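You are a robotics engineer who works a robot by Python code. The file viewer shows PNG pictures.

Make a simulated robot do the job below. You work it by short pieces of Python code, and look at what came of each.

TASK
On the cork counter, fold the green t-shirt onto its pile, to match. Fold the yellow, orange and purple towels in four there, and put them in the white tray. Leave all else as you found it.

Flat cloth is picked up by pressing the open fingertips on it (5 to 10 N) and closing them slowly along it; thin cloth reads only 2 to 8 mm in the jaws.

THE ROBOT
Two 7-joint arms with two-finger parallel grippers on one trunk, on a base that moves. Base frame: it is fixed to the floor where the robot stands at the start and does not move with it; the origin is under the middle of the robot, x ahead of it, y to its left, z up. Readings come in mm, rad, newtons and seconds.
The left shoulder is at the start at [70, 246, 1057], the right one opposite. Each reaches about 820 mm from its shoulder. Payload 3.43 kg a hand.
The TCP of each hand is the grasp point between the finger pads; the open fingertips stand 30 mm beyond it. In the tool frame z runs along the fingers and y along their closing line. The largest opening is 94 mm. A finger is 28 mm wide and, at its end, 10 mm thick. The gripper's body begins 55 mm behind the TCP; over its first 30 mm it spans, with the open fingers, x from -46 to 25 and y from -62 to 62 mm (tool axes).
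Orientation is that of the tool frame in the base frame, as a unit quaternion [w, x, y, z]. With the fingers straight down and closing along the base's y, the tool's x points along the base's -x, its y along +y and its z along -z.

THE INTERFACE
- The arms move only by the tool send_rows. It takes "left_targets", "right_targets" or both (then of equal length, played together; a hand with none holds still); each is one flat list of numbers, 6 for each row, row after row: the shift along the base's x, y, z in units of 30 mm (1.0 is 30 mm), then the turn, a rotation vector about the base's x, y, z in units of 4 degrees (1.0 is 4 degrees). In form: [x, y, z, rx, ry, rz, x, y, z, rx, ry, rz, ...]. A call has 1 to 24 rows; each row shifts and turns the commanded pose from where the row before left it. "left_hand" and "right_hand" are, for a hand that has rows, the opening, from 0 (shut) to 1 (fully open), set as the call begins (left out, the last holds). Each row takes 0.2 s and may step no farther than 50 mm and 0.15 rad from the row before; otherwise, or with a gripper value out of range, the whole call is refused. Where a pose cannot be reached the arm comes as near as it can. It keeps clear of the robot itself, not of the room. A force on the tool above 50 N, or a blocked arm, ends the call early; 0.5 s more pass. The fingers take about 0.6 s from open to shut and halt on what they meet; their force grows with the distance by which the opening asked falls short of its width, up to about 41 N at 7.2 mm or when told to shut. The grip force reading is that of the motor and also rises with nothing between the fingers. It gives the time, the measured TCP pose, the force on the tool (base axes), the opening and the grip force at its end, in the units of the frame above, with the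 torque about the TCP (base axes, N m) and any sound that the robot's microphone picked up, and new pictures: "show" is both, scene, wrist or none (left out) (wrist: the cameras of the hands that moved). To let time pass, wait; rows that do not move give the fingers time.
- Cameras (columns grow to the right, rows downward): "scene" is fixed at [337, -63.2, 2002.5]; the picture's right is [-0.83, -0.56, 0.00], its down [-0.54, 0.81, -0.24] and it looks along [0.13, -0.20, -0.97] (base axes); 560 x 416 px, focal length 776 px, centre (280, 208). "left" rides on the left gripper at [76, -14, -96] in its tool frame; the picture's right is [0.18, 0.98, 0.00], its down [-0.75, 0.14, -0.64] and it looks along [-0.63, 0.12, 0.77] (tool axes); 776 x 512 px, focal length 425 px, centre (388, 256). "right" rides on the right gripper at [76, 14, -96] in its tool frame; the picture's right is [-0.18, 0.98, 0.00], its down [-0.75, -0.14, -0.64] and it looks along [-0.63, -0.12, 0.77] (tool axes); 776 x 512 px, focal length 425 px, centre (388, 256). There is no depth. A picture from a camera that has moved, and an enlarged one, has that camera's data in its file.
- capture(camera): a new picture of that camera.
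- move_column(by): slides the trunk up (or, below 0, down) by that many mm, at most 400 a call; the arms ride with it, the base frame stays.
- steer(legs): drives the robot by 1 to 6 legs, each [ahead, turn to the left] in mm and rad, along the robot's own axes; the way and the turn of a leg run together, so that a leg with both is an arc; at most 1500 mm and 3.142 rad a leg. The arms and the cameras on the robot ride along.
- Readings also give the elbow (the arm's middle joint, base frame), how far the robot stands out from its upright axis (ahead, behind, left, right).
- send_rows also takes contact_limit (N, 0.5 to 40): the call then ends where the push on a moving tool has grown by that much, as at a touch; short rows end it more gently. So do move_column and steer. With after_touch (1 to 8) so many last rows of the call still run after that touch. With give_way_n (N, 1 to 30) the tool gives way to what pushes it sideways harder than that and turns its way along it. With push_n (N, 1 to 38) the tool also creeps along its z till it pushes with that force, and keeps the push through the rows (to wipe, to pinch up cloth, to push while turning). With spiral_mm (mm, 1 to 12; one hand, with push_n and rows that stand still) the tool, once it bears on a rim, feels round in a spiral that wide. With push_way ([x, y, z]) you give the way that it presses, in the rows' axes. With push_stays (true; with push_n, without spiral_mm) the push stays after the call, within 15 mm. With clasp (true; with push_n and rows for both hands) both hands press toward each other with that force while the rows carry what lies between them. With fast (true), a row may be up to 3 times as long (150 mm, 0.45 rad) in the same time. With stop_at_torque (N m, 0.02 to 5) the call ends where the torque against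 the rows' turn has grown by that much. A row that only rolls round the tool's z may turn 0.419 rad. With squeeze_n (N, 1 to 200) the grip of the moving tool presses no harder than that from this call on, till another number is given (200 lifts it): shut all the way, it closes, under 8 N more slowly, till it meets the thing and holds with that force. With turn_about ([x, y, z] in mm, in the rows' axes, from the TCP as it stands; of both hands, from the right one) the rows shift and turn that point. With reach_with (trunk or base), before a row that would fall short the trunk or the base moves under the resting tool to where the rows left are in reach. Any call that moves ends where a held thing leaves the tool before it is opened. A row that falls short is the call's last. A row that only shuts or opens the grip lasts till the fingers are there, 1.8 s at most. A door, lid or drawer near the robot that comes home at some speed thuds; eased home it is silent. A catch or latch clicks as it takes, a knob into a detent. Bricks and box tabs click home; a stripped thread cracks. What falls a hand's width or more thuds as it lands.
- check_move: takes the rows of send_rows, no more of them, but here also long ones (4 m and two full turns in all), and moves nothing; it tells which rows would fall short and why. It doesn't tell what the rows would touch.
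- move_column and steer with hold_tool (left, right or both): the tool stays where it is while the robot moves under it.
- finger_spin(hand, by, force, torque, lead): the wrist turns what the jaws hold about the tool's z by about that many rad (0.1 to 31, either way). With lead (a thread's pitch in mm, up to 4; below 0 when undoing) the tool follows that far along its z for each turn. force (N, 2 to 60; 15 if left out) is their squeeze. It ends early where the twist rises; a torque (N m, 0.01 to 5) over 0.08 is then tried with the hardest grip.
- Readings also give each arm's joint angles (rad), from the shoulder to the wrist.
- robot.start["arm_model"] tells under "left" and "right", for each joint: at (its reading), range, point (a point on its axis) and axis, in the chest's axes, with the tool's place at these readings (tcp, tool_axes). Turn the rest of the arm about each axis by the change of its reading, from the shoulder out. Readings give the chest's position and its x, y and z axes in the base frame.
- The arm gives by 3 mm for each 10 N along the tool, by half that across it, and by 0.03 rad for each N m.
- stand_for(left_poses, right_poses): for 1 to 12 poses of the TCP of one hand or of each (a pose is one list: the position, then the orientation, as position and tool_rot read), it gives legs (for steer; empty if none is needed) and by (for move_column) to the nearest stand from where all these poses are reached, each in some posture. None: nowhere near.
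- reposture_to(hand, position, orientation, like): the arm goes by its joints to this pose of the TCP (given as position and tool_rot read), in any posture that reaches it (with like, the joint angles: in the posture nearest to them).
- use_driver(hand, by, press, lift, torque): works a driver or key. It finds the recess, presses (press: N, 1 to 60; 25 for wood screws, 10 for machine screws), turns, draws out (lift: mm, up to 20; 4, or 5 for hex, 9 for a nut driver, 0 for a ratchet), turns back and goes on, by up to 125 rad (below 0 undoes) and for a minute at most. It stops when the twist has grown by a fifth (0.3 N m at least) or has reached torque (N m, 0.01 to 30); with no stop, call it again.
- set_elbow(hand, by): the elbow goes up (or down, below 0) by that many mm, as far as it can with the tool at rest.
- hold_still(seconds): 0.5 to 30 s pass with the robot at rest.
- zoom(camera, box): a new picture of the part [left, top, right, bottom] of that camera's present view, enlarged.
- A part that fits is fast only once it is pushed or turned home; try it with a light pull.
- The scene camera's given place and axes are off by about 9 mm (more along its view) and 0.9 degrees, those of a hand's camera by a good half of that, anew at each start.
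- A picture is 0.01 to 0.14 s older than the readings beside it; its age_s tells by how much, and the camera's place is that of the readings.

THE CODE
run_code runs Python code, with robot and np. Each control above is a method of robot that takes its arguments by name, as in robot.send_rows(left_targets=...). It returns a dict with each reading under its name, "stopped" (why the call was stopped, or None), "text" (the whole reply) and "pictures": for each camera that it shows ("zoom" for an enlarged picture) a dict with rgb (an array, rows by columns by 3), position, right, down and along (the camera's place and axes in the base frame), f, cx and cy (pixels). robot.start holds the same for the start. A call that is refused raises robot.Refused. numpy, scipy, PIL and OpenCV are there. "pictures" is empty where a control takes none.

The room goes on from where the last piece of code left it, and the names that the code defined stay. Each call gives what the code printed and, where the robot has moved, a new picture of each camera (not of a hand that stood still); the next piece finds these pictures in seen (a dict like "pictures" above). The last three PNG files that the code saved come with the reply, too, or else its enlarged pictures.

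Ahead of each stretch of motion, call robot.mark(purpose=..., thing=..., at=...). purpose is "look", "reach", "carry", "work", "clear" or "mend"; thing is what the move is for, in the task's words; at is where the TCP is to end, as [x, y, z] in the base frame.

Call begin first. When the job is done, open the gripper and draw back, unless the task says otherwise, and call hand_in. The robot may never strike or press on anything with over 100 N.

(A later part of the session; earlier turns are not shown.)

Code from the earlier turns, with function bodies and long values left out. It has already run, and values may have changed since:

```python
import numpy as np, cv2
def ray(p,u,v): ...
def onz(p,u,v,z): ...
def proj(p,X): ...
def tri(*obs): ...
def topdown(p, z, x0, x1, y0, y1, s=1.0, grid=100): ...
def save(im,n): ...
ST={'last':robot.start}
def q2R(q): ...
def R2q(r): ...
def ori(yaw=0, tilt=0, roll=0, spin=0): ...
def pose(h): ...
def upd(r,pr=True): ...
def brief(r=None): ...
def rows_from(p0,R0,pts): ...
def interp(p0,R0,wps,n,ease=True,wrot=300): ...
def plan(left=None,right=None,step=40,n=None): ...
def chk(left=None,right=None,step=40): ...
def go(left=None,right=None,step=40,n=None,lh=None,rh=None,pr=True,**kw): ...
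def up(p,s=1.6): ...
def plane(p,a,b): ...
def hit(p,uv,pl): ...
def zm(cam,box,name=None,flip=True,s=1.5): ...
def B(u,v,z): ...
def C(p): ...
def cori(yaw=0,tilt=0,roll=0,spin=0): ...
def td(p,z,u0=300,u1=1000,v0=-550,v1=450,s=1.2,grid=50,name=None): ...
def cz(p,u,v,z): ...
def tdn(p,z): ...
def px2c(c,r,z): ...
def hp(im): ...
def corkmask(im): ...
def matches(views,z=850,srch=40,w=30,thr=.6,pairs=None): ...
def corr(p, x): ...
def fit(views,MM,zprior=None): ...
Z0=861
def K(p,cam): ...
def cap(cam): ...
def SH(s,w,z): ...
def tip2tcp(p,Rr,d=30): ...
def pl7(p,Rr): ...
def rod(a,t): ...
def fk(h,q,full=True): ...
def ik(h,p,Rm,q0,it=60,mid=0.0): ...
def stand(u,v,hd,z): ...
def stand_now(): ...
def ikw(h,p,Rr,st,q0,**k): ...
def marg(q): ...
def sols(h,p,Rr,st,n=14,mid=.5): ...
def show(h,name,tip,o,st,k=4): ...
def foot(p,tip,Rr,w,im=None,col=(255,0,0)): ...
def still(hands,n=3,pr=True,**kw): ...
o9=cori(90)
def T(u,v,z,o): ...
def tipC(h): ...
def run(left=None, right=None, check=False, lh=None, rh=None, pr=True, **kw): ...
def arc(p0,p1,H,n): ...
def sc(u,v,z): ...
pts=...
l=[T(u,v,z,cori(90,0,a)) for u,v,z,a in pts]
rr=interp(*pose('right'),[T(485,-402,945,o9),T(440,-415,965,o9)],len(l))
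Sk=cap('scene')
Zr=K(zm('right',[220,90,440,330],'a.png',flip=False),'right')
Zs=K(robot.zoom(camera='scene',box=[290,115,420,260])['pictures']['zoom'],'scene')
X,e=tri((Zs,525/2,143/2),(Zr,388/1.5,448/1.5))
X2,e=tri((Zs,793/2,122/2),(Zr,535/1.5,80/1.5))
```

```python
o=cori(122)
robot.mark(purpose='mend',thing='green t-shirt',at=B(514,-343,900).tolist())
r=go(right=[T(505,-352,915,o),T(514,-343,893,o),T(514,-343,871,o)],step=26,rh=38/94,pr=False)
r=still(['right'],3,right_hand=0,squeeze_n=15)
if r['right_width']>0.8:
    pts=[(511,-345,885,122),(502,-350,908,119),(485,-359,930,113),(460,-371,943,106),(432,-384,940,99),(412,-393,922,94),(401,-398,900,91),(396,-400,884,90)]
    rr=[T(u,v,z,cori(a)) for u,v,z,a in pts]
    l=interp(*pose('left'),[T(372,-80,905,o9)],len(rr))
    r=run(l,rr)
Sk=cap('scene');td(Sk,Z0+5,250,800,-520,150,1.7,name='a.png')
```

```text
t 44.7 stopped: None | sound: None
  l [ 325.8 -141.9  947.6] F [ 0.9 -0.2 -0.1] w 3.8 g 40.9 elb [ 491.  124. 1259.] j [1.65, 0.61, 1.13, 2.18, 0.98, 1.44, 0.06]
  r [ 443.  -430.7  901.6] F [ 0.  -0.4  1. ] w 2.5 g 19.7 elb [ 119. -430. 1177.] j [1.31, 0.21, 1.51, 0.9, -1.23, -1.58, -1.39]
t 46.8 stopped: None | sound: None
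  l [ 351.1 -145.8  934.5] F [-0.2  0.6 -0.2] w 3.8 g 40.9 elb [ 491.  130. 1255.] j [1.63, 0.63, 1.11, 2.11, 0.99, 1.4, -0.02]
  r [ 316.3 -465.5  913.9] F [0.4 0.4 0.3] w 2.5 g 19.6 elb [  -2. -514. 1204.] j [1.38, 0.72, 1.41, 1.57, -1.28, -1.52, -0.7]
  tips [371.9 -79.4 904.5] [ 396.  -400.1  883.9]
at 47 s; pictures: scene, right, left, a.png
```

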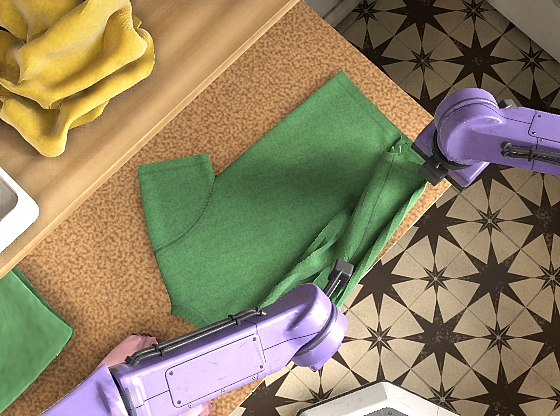

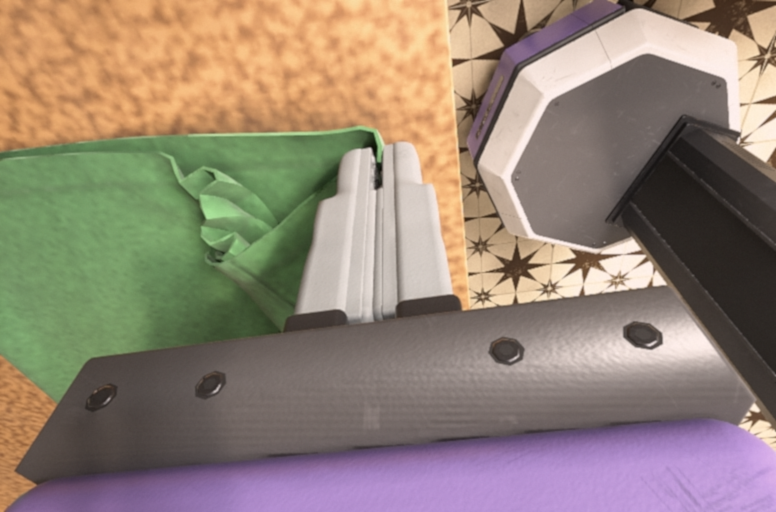

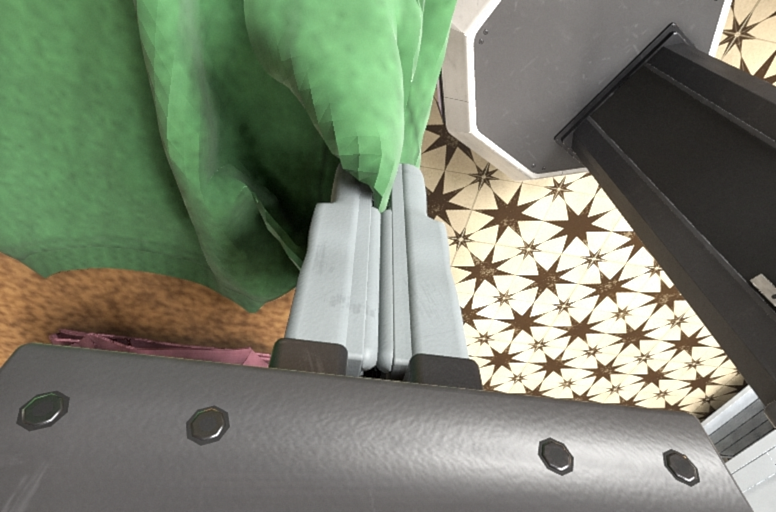

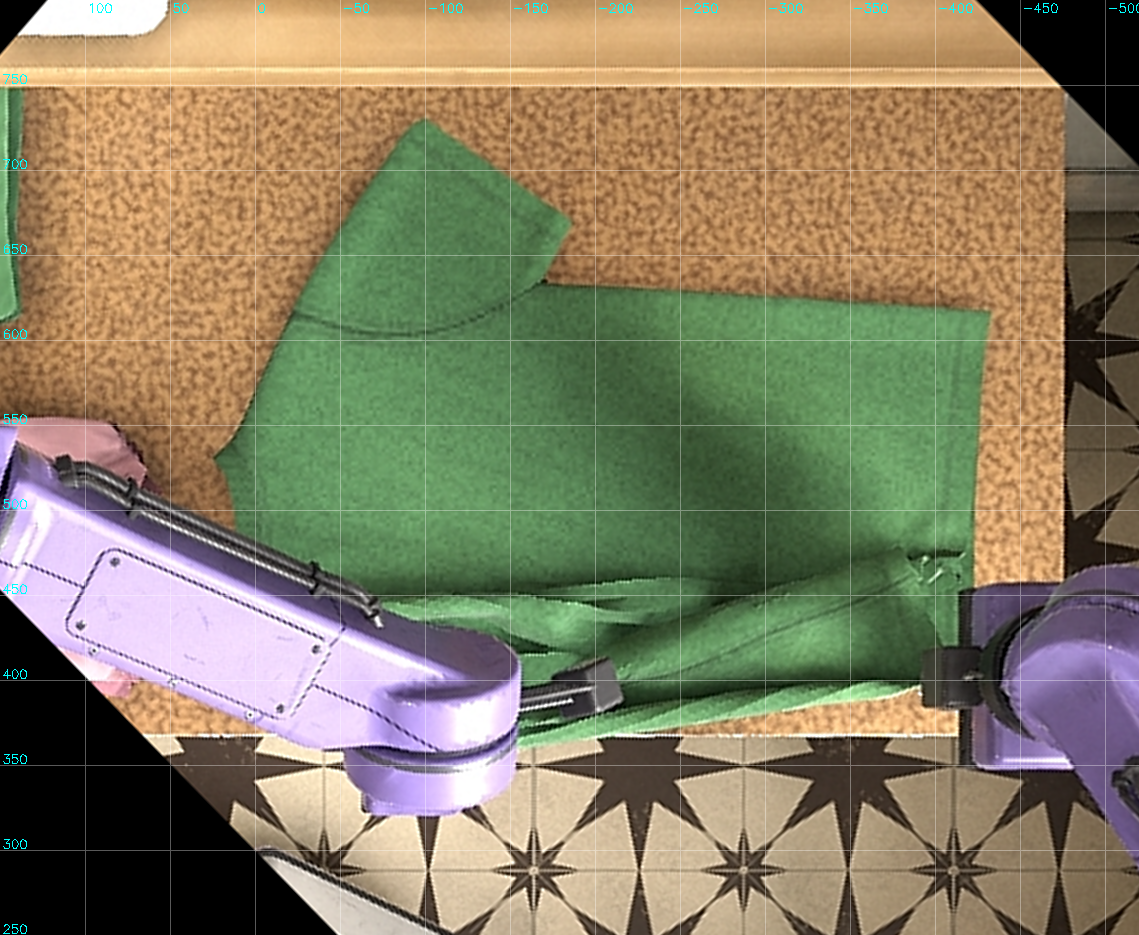

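```python
robot.mark(purpose='mend',thing='green t-shirt',at=B(440,-385,945).tolist())
r=go([T(392,-80,882,o9)],[T(395,-400,873,o9)],n=3,pr=False)
l=[T(392,-80,882,o9),T(392,-80,884,o9),T(393,-82,905,o9),T(396,-88,930,o9),T(398,-92,942,o9)]
rr=[T(395,-400,873,o9),T(395,-400,875,o9),T(400,-398,897,o9),T(422,-388,915,o9),T(445,-378,920,o9)]
r=run(l,rr,lh=32/94,rh=30/94)
Zr=K(zm('right',[230,40,530,290],'a.png',flip=False),'right');Zl=K(zm('left',[190,0,560,330],'b.png',flip=False),'left')
```

```text
t 49.7 stopped: None | sound: None
  l [ 374.8 -163.6  972.7] F [-0.2 -0.1 -0.1] w 31.8 g 0.0 elb [ 490.  130. 1276.] j [1.71, 0.63, 1.16, 2.05, 1.1, 1.46, -0.14]
  r [ 368.1 -452.9  950.7] F [ 0.3 -0.1  0.2] w 29.5 g 0.1 elb [  43. -497. 1215.] j [1.44, 0.56, 1.44, 1.41, -1.17, -1.61, -0.68]
  tips [398.3 -92.4 942.7] [ 444.6 -378.3  920.7]
at 50 s; pictures: scene, right, left, a.png, b.png
```

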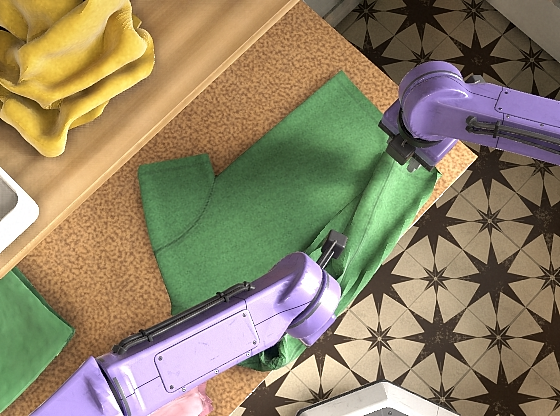

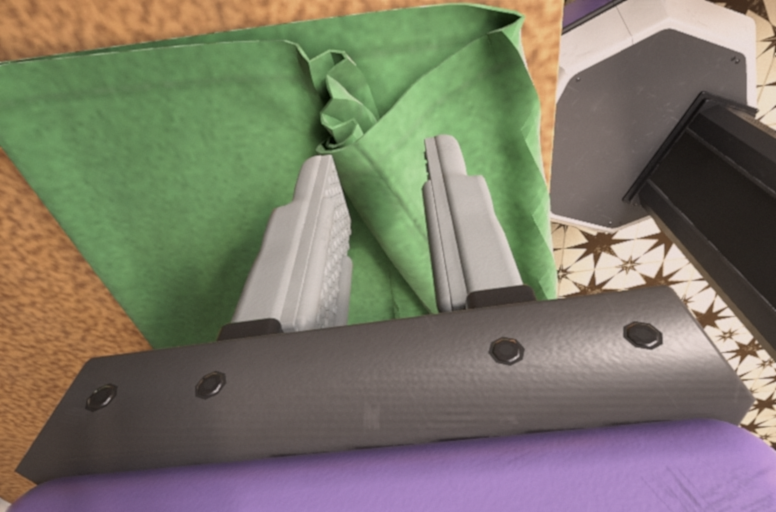

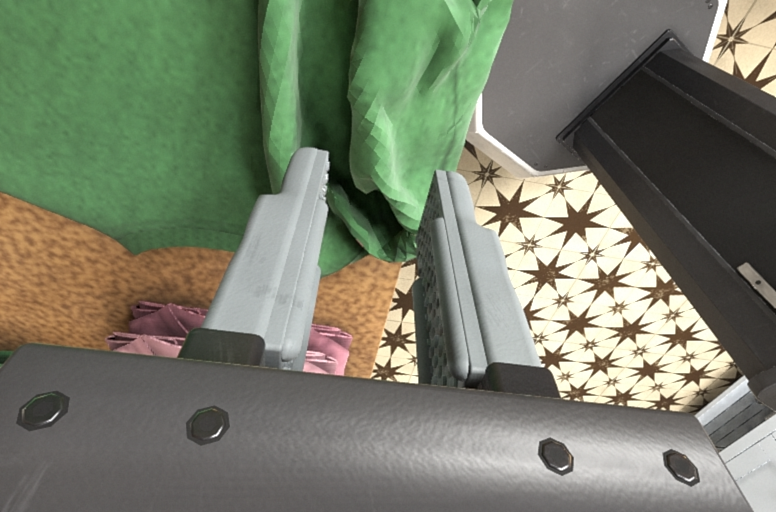

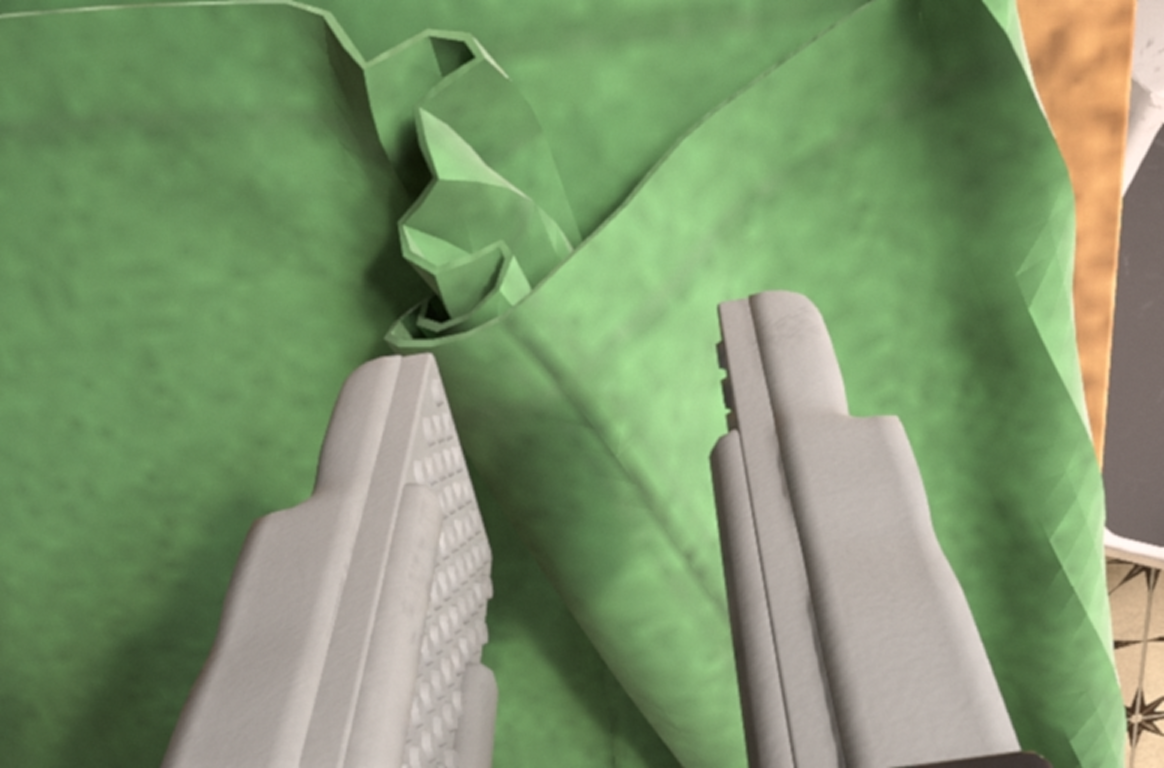

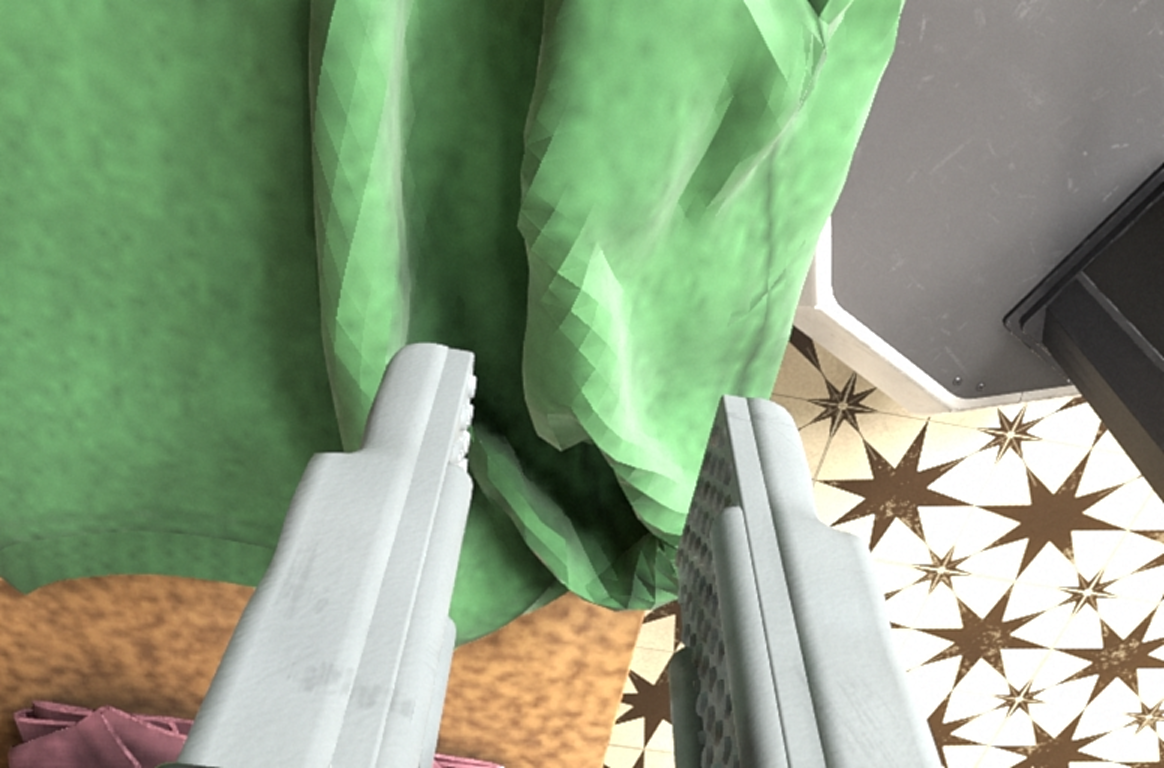

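```python
pl_=K(seen['left'],'left');pr_=K(seen['right'],'right');Sk=cap('scene')
for n,px in dict(corner=(560,448),edge=(690,530),lead=(522,215),lead2=(545,10),seam=(770,200),shl=(640,605),neck=(460,645),ridge=(370,300)).items(): print(n,[cz(Zl,px[0]/1.5,px[1]/1.5,z) for z in (866,878,890)])
for n,px in dict(seam0=(510,318),seam1=(700,570),lead=(388,340),lead1=(670,750)).items(): print(n,[cz(Zr,px[0]/1.5,px[1]/1.5,z) for z in (866,878,890)])
Zs=K(robot.zoom(camera='scene',box=[320,120,450,260])['pictures']['zoom'],'scene');td(Zs,880,340,520,-450,-200,4,grid=25,name='a.png')
td(pr_,880,340,520,-450,-200,4,grid=25,name='b.png')
Zs2=K(robot.zoom(camera='scene',box=[220,290,340,390])['pictures']['zoom'],'scene');td(Zs2,878,320,480,-150,50,4,grid=25,name='c.png');
```

```text
corner [array([396.9, -46.2, 866. ]), array([397.6, -53.5, 878. ]), array([398.2, -60.9, 890. ])]
edge [array([361.7, -28.8, 866. ]), array([364.5, -37.2, 878. ]), array([367.3, -45.6, 890. ])]
lead [array([412.4, -97.6, 866. ]), array([ 412.1, -101.8,  878. ]), array([ 411.8, -106.1,  890. ])]
lead2 [array([ 412.9, -133.4,  866. ]), array([ 412.6, -135.5,  878. ]), array([ 412.3, -137.6,  890. ])]
seam [array([ 365. , -109.4,  866. ]), array([ 367.6, -112.9,  878. ]), array([ 370.2, -116.5,  890. ])]
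shl [array([368.9,  -2.6, 866. ]), array([371.3, -12.6, 878. ]), array([373.6, -22.6, 890. ])]
neck [array([414.3,  20.5, 866. ]), array([413.9,   9.1, 878. ]), array([413.5,  -2.3, 890. ])]
ridge [array([441.3, -74.4, 866. ]), array([439.3, -80. , 878. ]), array([437.3, -85.7, 890. ])]
seam0 [array([ 459.5, -370.4,  866. ]), array([ 457.6, -375.7,  878. ]), array([ 455.8, -381.1,  890. ])]
seam1 [array([ 437.1, -318.8,  866. ]), array([ 436.7, -327.4,  878. ]), array([ 436.2, -336.1,  890. ])]
lead [array([ 478.8, -370.2,  866. ]), array([ 475.7, -375.5,  878. ]), array([ 472.5, -380.8,  890. ])]
lead1 [array([ 448.4, -276.8,  866. ]), array([ 447.3, -288.2,  878. ]), array([ 446.1, -299.5,  890. ])]
at 50 s; pictures: a.png, b.png, c.png
```

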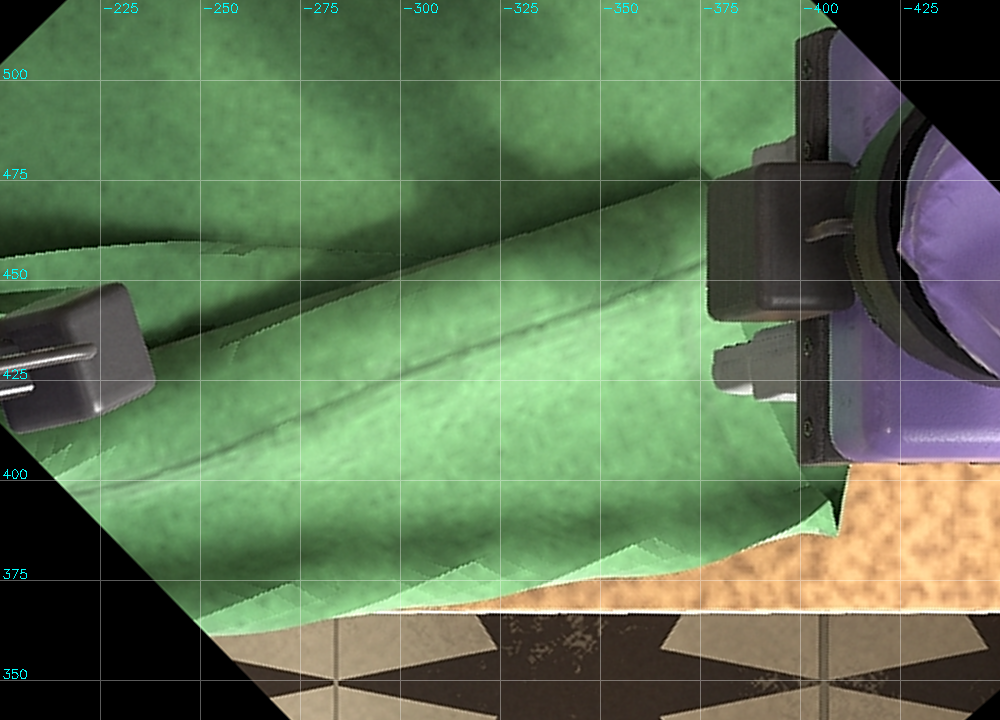

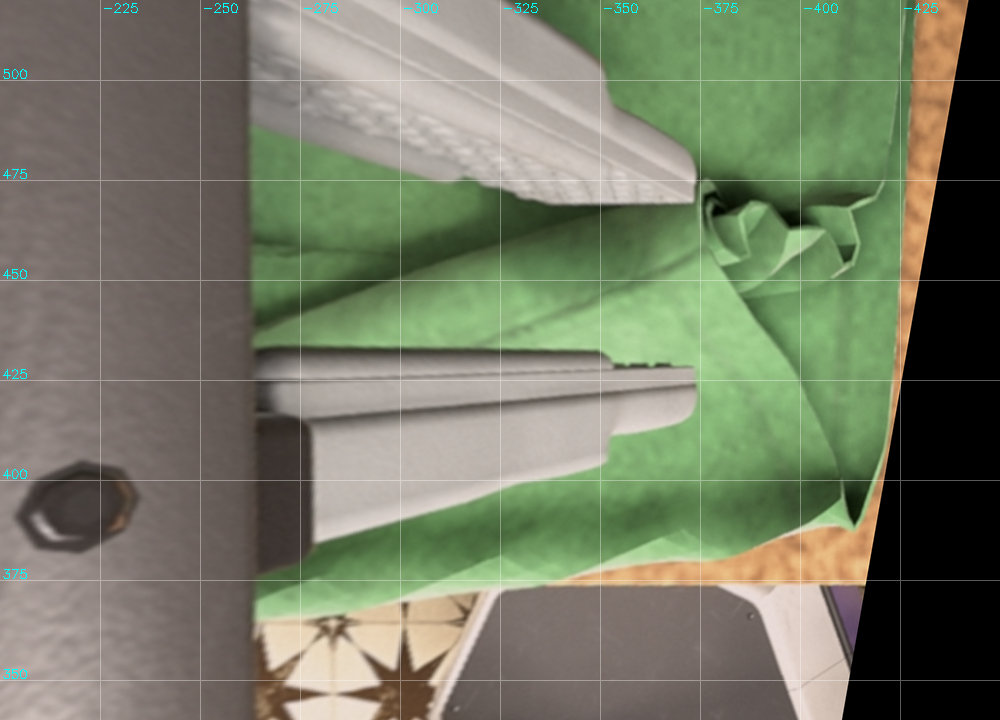

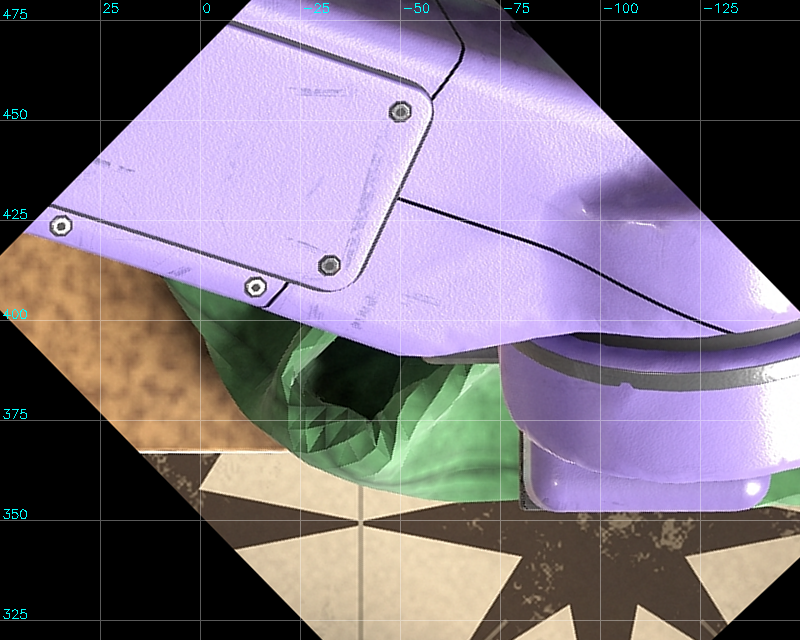

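```python
oL=cori(152);oR=cori(112)
robot.mark(purpose='mend',thing='green t-shirt',at=B(387,-62,906).tolist())
r=go([T(388,-64,915,oL),T(387,-62,876,oL)],[T(450,-361,905,oR),T(450,-361,874,oR)],n=11,lh=32/94,rh=26/94,show='wrist')
save(np.vstack([r['pictures']['left']['rgb'][:340],r['pictures']['right']['rgb'][:340]]),'a.png')
r=still(['left','right'],3,left_hand=0,right_hand=0,squeeze_n=15)
```

```text
t 52.3 stopped: None | sound: None
  l [ 368.2 -131.   905.3] F [ 0.4 -0.5  1. ] w 31.8 g 0.1 elb [ 490.  157. 1217.] j [1.46, 0.72, 1.19, 2.08, 0.85, 1.46, 0.97]
  r [ 377.2 -436.9  903.6] F [-0.2  0.4  0.2] w 26.6 g 0.0 elb [  59. -483. 1189.] j [1.34, 0.49, 1.44, 1.32, -1.26, -1.54, -1.08]
t 54.9 stopped: None | sound: None
  l [ 368.3 -131.2  905.8] F [ 0.  -0.6  0.2] w 3.3 g 17.4 elb [ 490.  157. 1217.] j [1.46, 0.72, 1.19, 2.08, 0.85, 1.46, 0.97]
  r [ 376.5 -437.5  903.8] F [0.1 0.7 0.6] w 5.5 g 17.3 elb [  58. -484. 1189.] j [1.35, 0.49, 1.44, 1.32, -1.26, -1.54, -1.08]
at 55 s; pictures: scene, right, left, a.png
```

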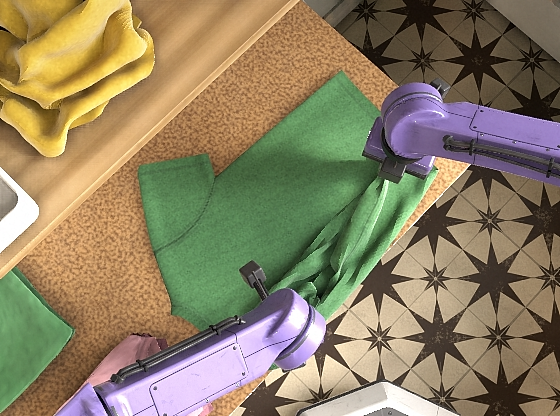

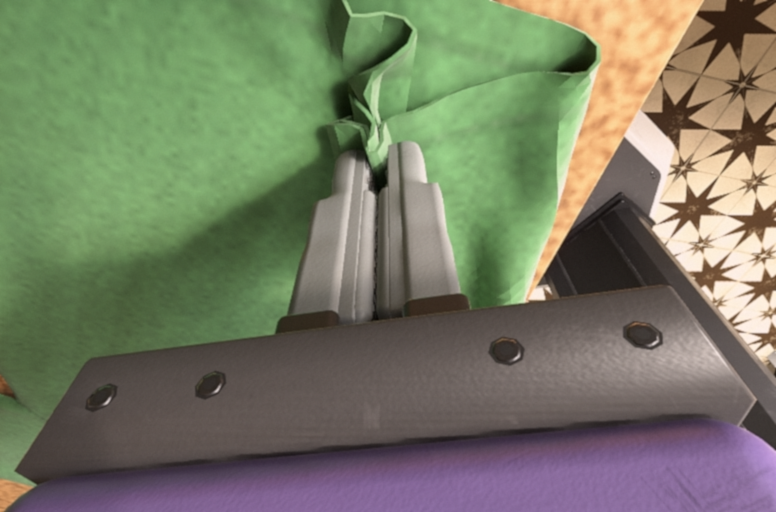

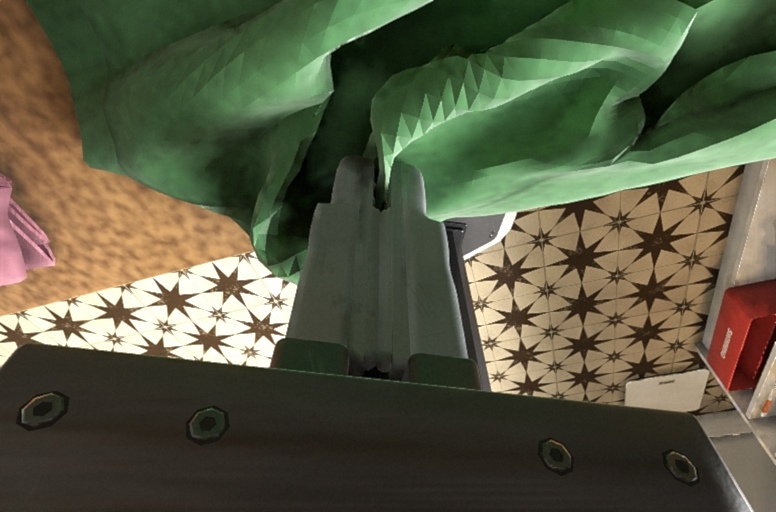

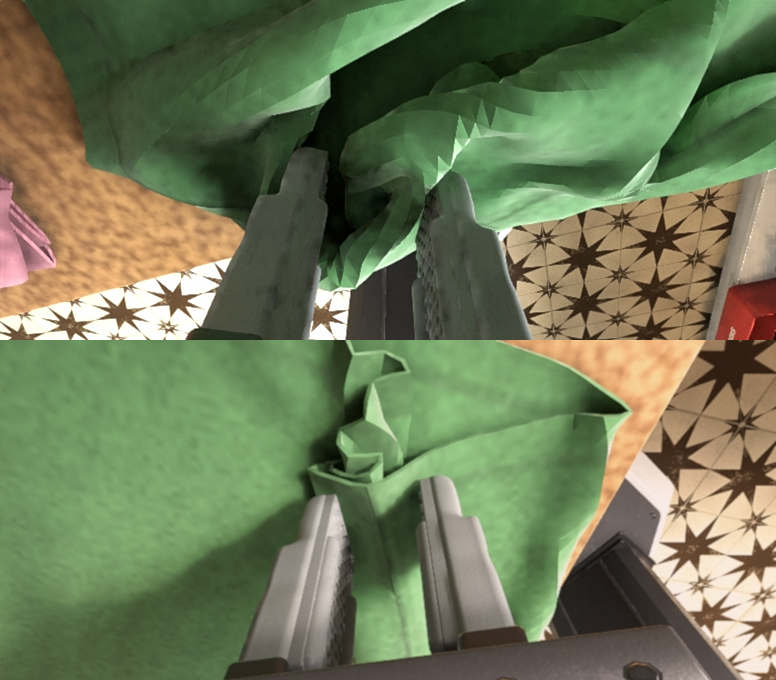

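```python
robot.mark(purpose='mend',thing='green t-shirt',at=B(330,-68,960).tolist())
r=go([T(380,-63,915,cori(145)),T(335,-68,935,cori(135))],[T(435,-372,912,cori(104)),T(365,-402,935,o9)],step=22)
Sk=cap('scene');td(Sk,Z0+5,250,800,-520,150,1.7,name='a.png')
```

```text
t 56.8 stopped: None | sound: None
  l [ 316.7 -128.6  964.7] F [ 0.5 -1.1 -0.2] w 3.3 g 17.5 elb [ 492.  141. 1251.] j [1.6, 0.67, 1.22, 2.25, 0.92, 1.54, 0.81]
  r [ 285.3 -460.9  964.7] F [ 0.3  1.2 -0.4] w 5.2 g 16.2 elb [ -36. -525. 1227.] j [1.46, 0.86, 1.43, 1.76, -1.19, -1.63, -0.61]
at 57 s; pictures: scene, right, left, a.png
```

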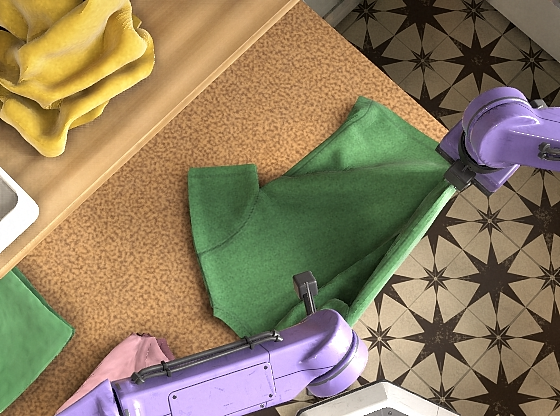

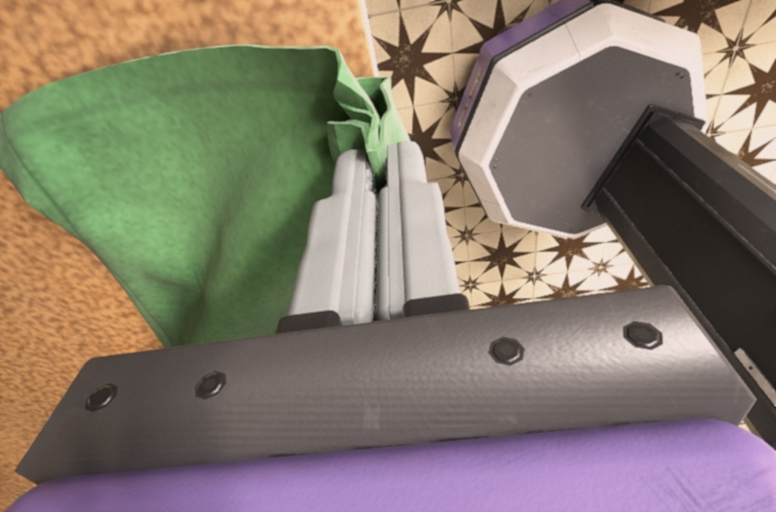

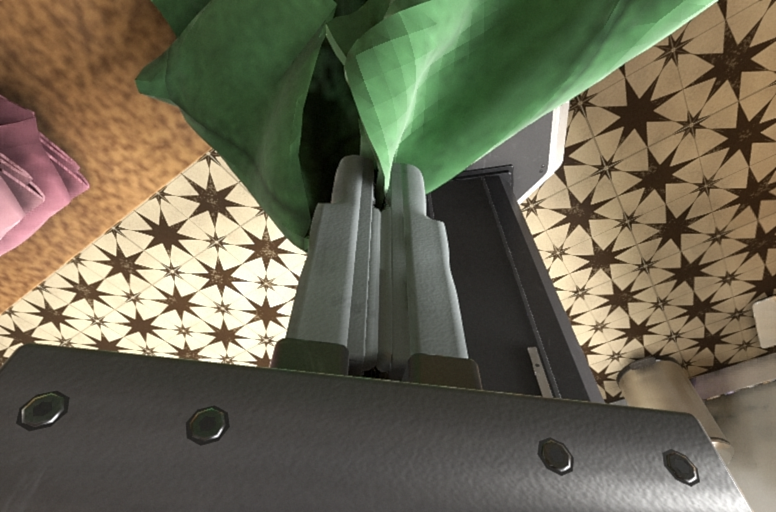

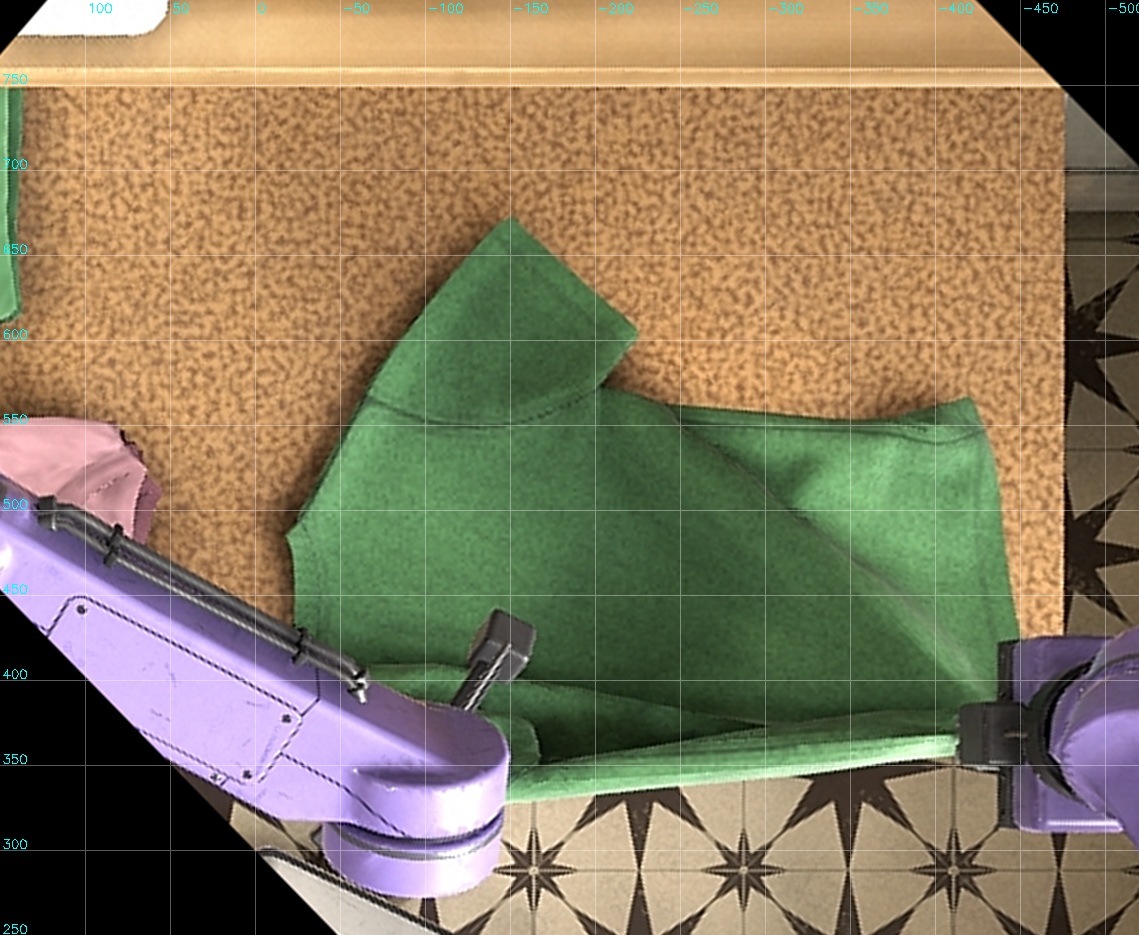

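```python
robot.mark(purpose='mend',thing='green t-shirt',at=B(382,-68,915).tolist())
r=go([T(380,-68,888,cori(135))],[T(384,-402,880,o9)],step=22,pr=False)
r=go([T(380,-68,890,cori(135)),T(382,-68,935,cori(130))],[T(384,-402,882,o9),T(390,-402,930,o9)],n=5,lh=26/94,rh=26/94)
Sk=cap('scene');td(Sk,Z0+5,250,800,-520,150,1.7,name='a.png')
```

```text
t 60.2 stopped: None | sound: None
  l [ 363.4 -136.7  965. ] F [-0.1  0.2  0. ] w 26.2 g 0.2 elb [ 493.  157. 1255.] j [1.62, 0.72, 1.21, 2.16, 0.98, 1.52, 0.58]
  r [ 311.  -466.9  960.2] F [-0.1  0.2 -0.3] w 26.4 g 0.0 elb [ -11. -520. 1225.] j [1.47, 0.77, 1.41, 1.64, -1.18, -1.62, -0.64]
at 60 s; pictures: scene, right, left, a.png
```

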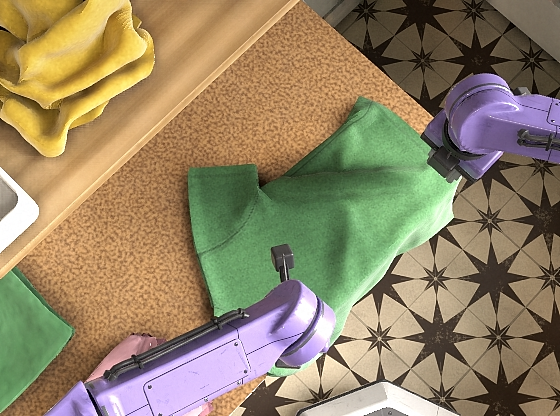

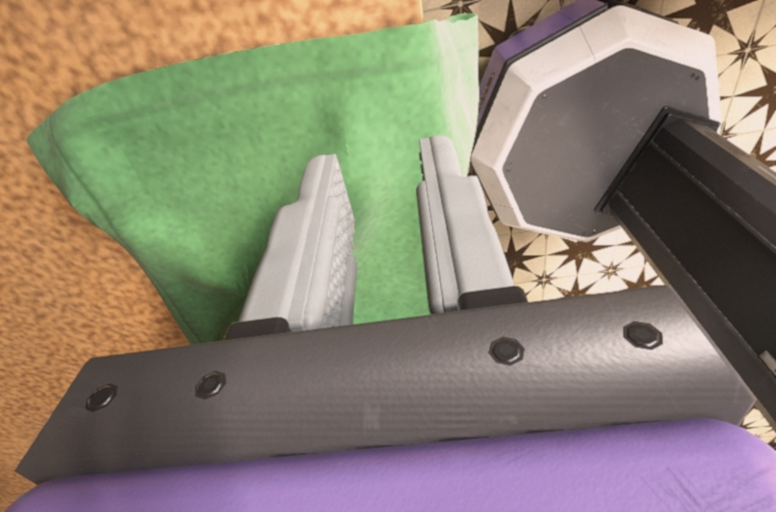

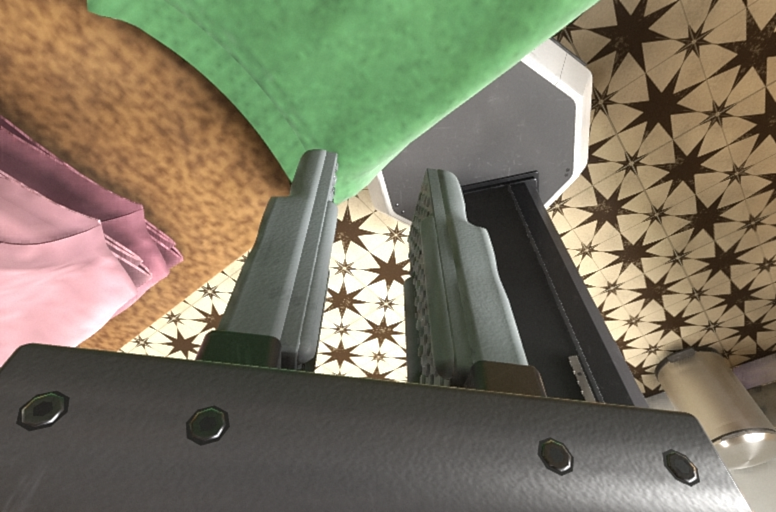

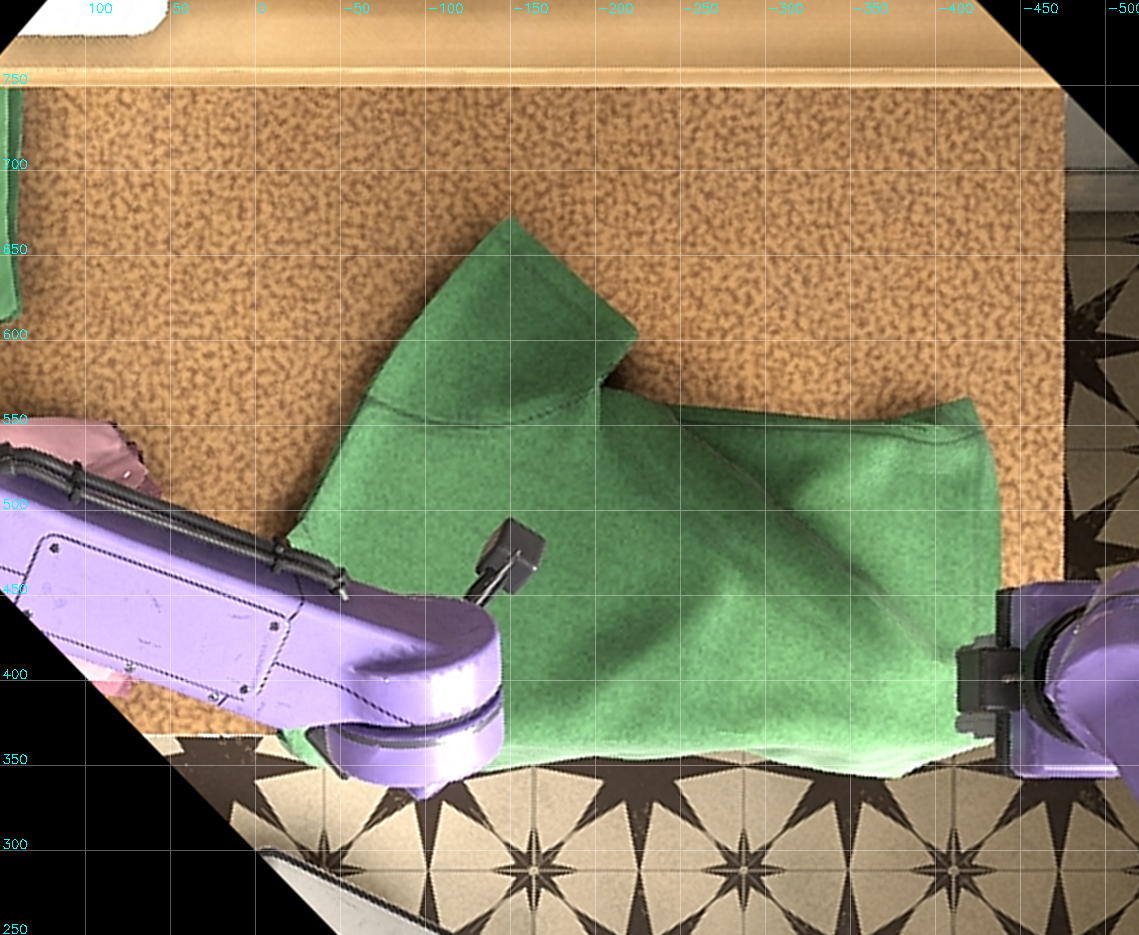

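```python
robot.mark(purpose='reach',thing='green t-shirt',at=B(655,-151,893).tolist())
r=upd(robot.move_column(by=-175,hold_tool='both'))
print(C(r['left_elbow']),C(r['right_elbow']),r['chest position'])
r=upd(robot.steer(legs=[[150,0]]))
print(r['robot x, y, heading'],C(r['chest position']),tipC('left'),tipC('right'),C(r['left_elbow']),C(r['right_elbow']))
```

```text
t 63.9 stopped: None | sound: None
  l [ 363.4 -137.1  965.5] F [-0.3 -0.3 -0.2] w 26.2 g 0.2 elb [ 480.  178. 1160.] j [1.96, 0.77, 1.44, 2.17, 1.29, 1.85, 0.37]
  r [ 310.9 -466.8  960.8] F [-0.2  0.1  0.1] w 26.4 g 0.1 elb [ -19. -519. 1127.] j [1.8, 0.79, 1.48, 1.67, -0.74, -2.0, -0.47]
[ 439.5  262.5 1160. ] [  75.9 -513.8 1127. ] [0.2, -0.2, 1077.6]
t 65.4 stopped: None | sound: None
  l [ 481.3 -223.1  966. ] F [0.1 0.4 0. ] w 26.2 g 0.0 elb [ 600.   90. 1160.] j [1.96, 0.77, 1.44, 2.17, 1.29, 1.85, 0.37]
  r [ 429.2 -552.9  962. ] F [ 0.2  0.2 -0.2] w 26.4 g 0.2 elb [ 101. -606. 1127.] j [1.8, 0.79, 1.48, 1.67, -0.74, -2.0, -0.47]
[119.4, -89.0, -0.632] [ 131.9  -63.1 1077.8] [ 514.  -131.7  936. ] [ 522.7 -465.6  932. ] [ 573.6  197.8 1160. ] [ 209.7 -577.4 1127. ]
at 65 s; pictures: scene, right, left
```

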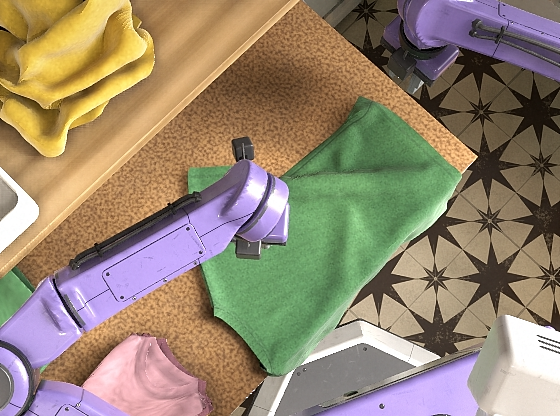

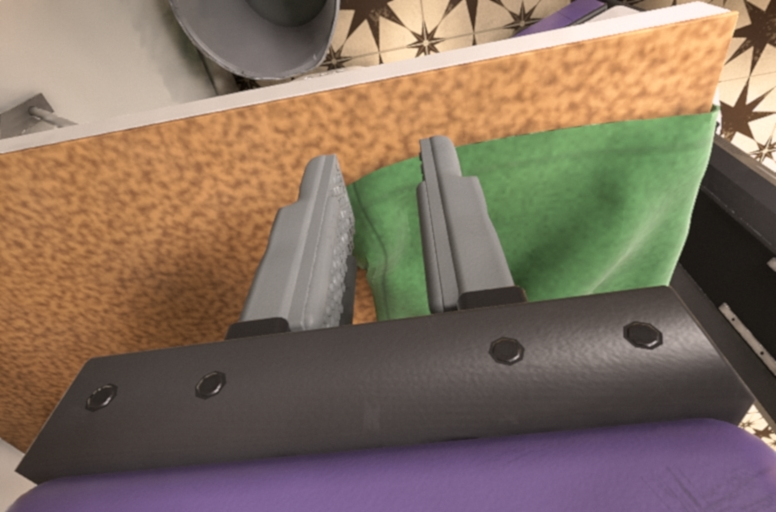

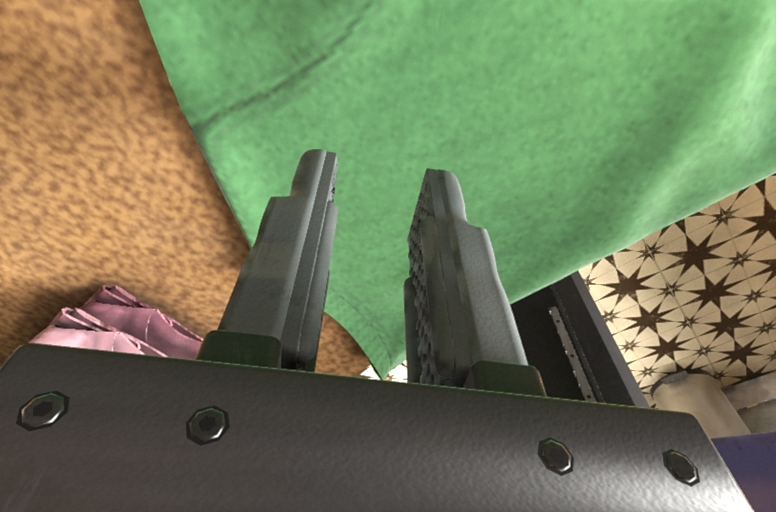

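```python
SU,SZ0,SZ1=632,1183,1208
def dshelf(p):
    du=max(SU-p[0],0);dz=max(SZ0-p[2],p[2]-SZ1,0);dv=max(p[1]-400,-900-p[1],0);return np.sqrt(du*du+dz*dz+dv*dv)
def clear_pts(P,tcp=None):
    d=[]
    for a,b,r_ in ((P[1],P[3],55),(P[3],P[5],52),(P[5],P[6],50)):
        d.append(min(dshelf(a+(b-a)*t) for t in np.linspace(0,1,12))-r_)
    return np.array(d)
def arm_now(h):
    st=stand_now();t,Rt,P,A=fk(h,ST['last'][h+'_joint angles']);return np.array([C(st[1]@a+st[0]) for a in P])
def clr():
    for h in ('left','right'):
        P=arm_now(h);print('  ',h,'elbow',P[3].round(),'wrist',P[5].round(),'shelf gap',clear_pts(P).round())
def sim(h,rows,st=None,q=None,pr=True):
    # least-motion prediction of the posture along rows
    st=st or stand_now();q=np.array(ST['last'][h+'_joint angles']) if q is None else q;out=[]
    for p,Rr in rows:
        q,e,P=ikw(h,p,Rr,st,q);out.append((round(e),round(marg(q),2),int(clear_pts(P).min()),P[3].round()))
    if pr: print(h,'err',max(o[0] for o in out),'margin',min(o[1] for o in out),'gaps',[o[2] for o in out],'elbow end',out[-1][3],np.round(q,2).tolist())
    return q
clr()
robot.mark(purpose='reach',thing='green t-shirt',at=B(655,-151,893).tolist())
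r=upd(robot.set_elbow(hand='left',by=-120));clr()
```

```text
left elbow [ 571.  199. 1161.] wrist [ 513. -131. 1156.] shelf gap [10. 13. 72.]
   right elbow [ 208. -576. 1127.] wrist [ 523. -463. 1152.] shelf gap [373.  61.  63.]
t 66.9 stopped: None | sound: None
  l [ 483.3 -224.3  965.2] F [-0.4 -0.1  0. ] w 26.2 g 0.0 elb [ 611.   66. 1043.] j [1.38, 0.7, 2.01, 2.17, 0.67, 2.45, 0.08]
  r [ 430.7 -554.2  960.4] F [ 0.1  0.3 -0.1] w 26.4 g 0.0 elb [ 101. -606. 1126.] j [1.8, 0.79, 1.48, 1.67, -0.74, -2.0, -0.47]
   left elbow [ 588.  176. 1043.] wrist [ 516. -131. 1155.] shelf gap [92. 61. 69.]
   right elbow [ 209. -577. 1126.] wrist [ 525. -465. 1150.] shelf gap [371.  60.  62.]
at 67 s; pictures: scene
```

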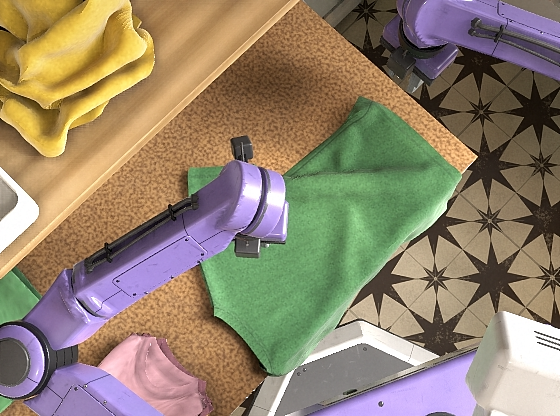

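```python
oL=cori(95);oR=cori(95)
l=interp(*pose('left'),[T(575,-140,895,cori(115)),T(615,-146,882,cori(103)),T(655,-151,880,oL)],7)
rr=interp(*pose('right'),[T(541,-406,890,oR)],7)
sim('left',l)
r=run(l,rr,lh=22/94,rh=22/94);clr()
ims=[]
for h in ('left','right'):
    p=cap(h);t,Rr=pose(h);ims.append(foot(p,[t[0],t[1],Z0+3],Rr,22))
save(cv2.resize(np.vstack([i[:330,150:650] for i in ims]),None,fx=1.8,fy=1.8,interpolation=cv2.INTER_CUBIC),'a.png')
```

```text
left err 0 margin 0.37 gaps [56, 44, 37, 31, 30, 30, 31] elbow end [ 589.  174. 1048.] [1.42, 0.7, 1.81, 1.74, 0.74, 2.15, -0.77]
t 68.8 stopped: None | sound: None
  l [ 616.5 -268.   910.1] F [-0.2  0.  -0.1] w 23.2 g 0.1 elb [ 611.   63. 1049.] j [1.42, 0.7, 1.81, 1.74, 0.73, 2.16, -0.77]
  r [ 458.1 -497.9  920.4] F [0.1 0.  0.2] w 21.8 g 0.0 elb [ 138. -597. 1111.] j [1.71, 0.66, 1.48, 1.69, -0.85, -1.9, -0.48]
  tips [ 655.  -151.   880.1] [ 541.1 -406.3  890.4]
   left elbow [ 589.  173. 1049.] wrist [ 655. -152. 1100.] shelf gap [86. 31. 33.]
   right elbow [ 244. -561. 1111.] wrist [ 541. -405. 1111.] shelf gap [339.  64.  66.]
at 69 s; pictures: scene, right, left, a.png
```

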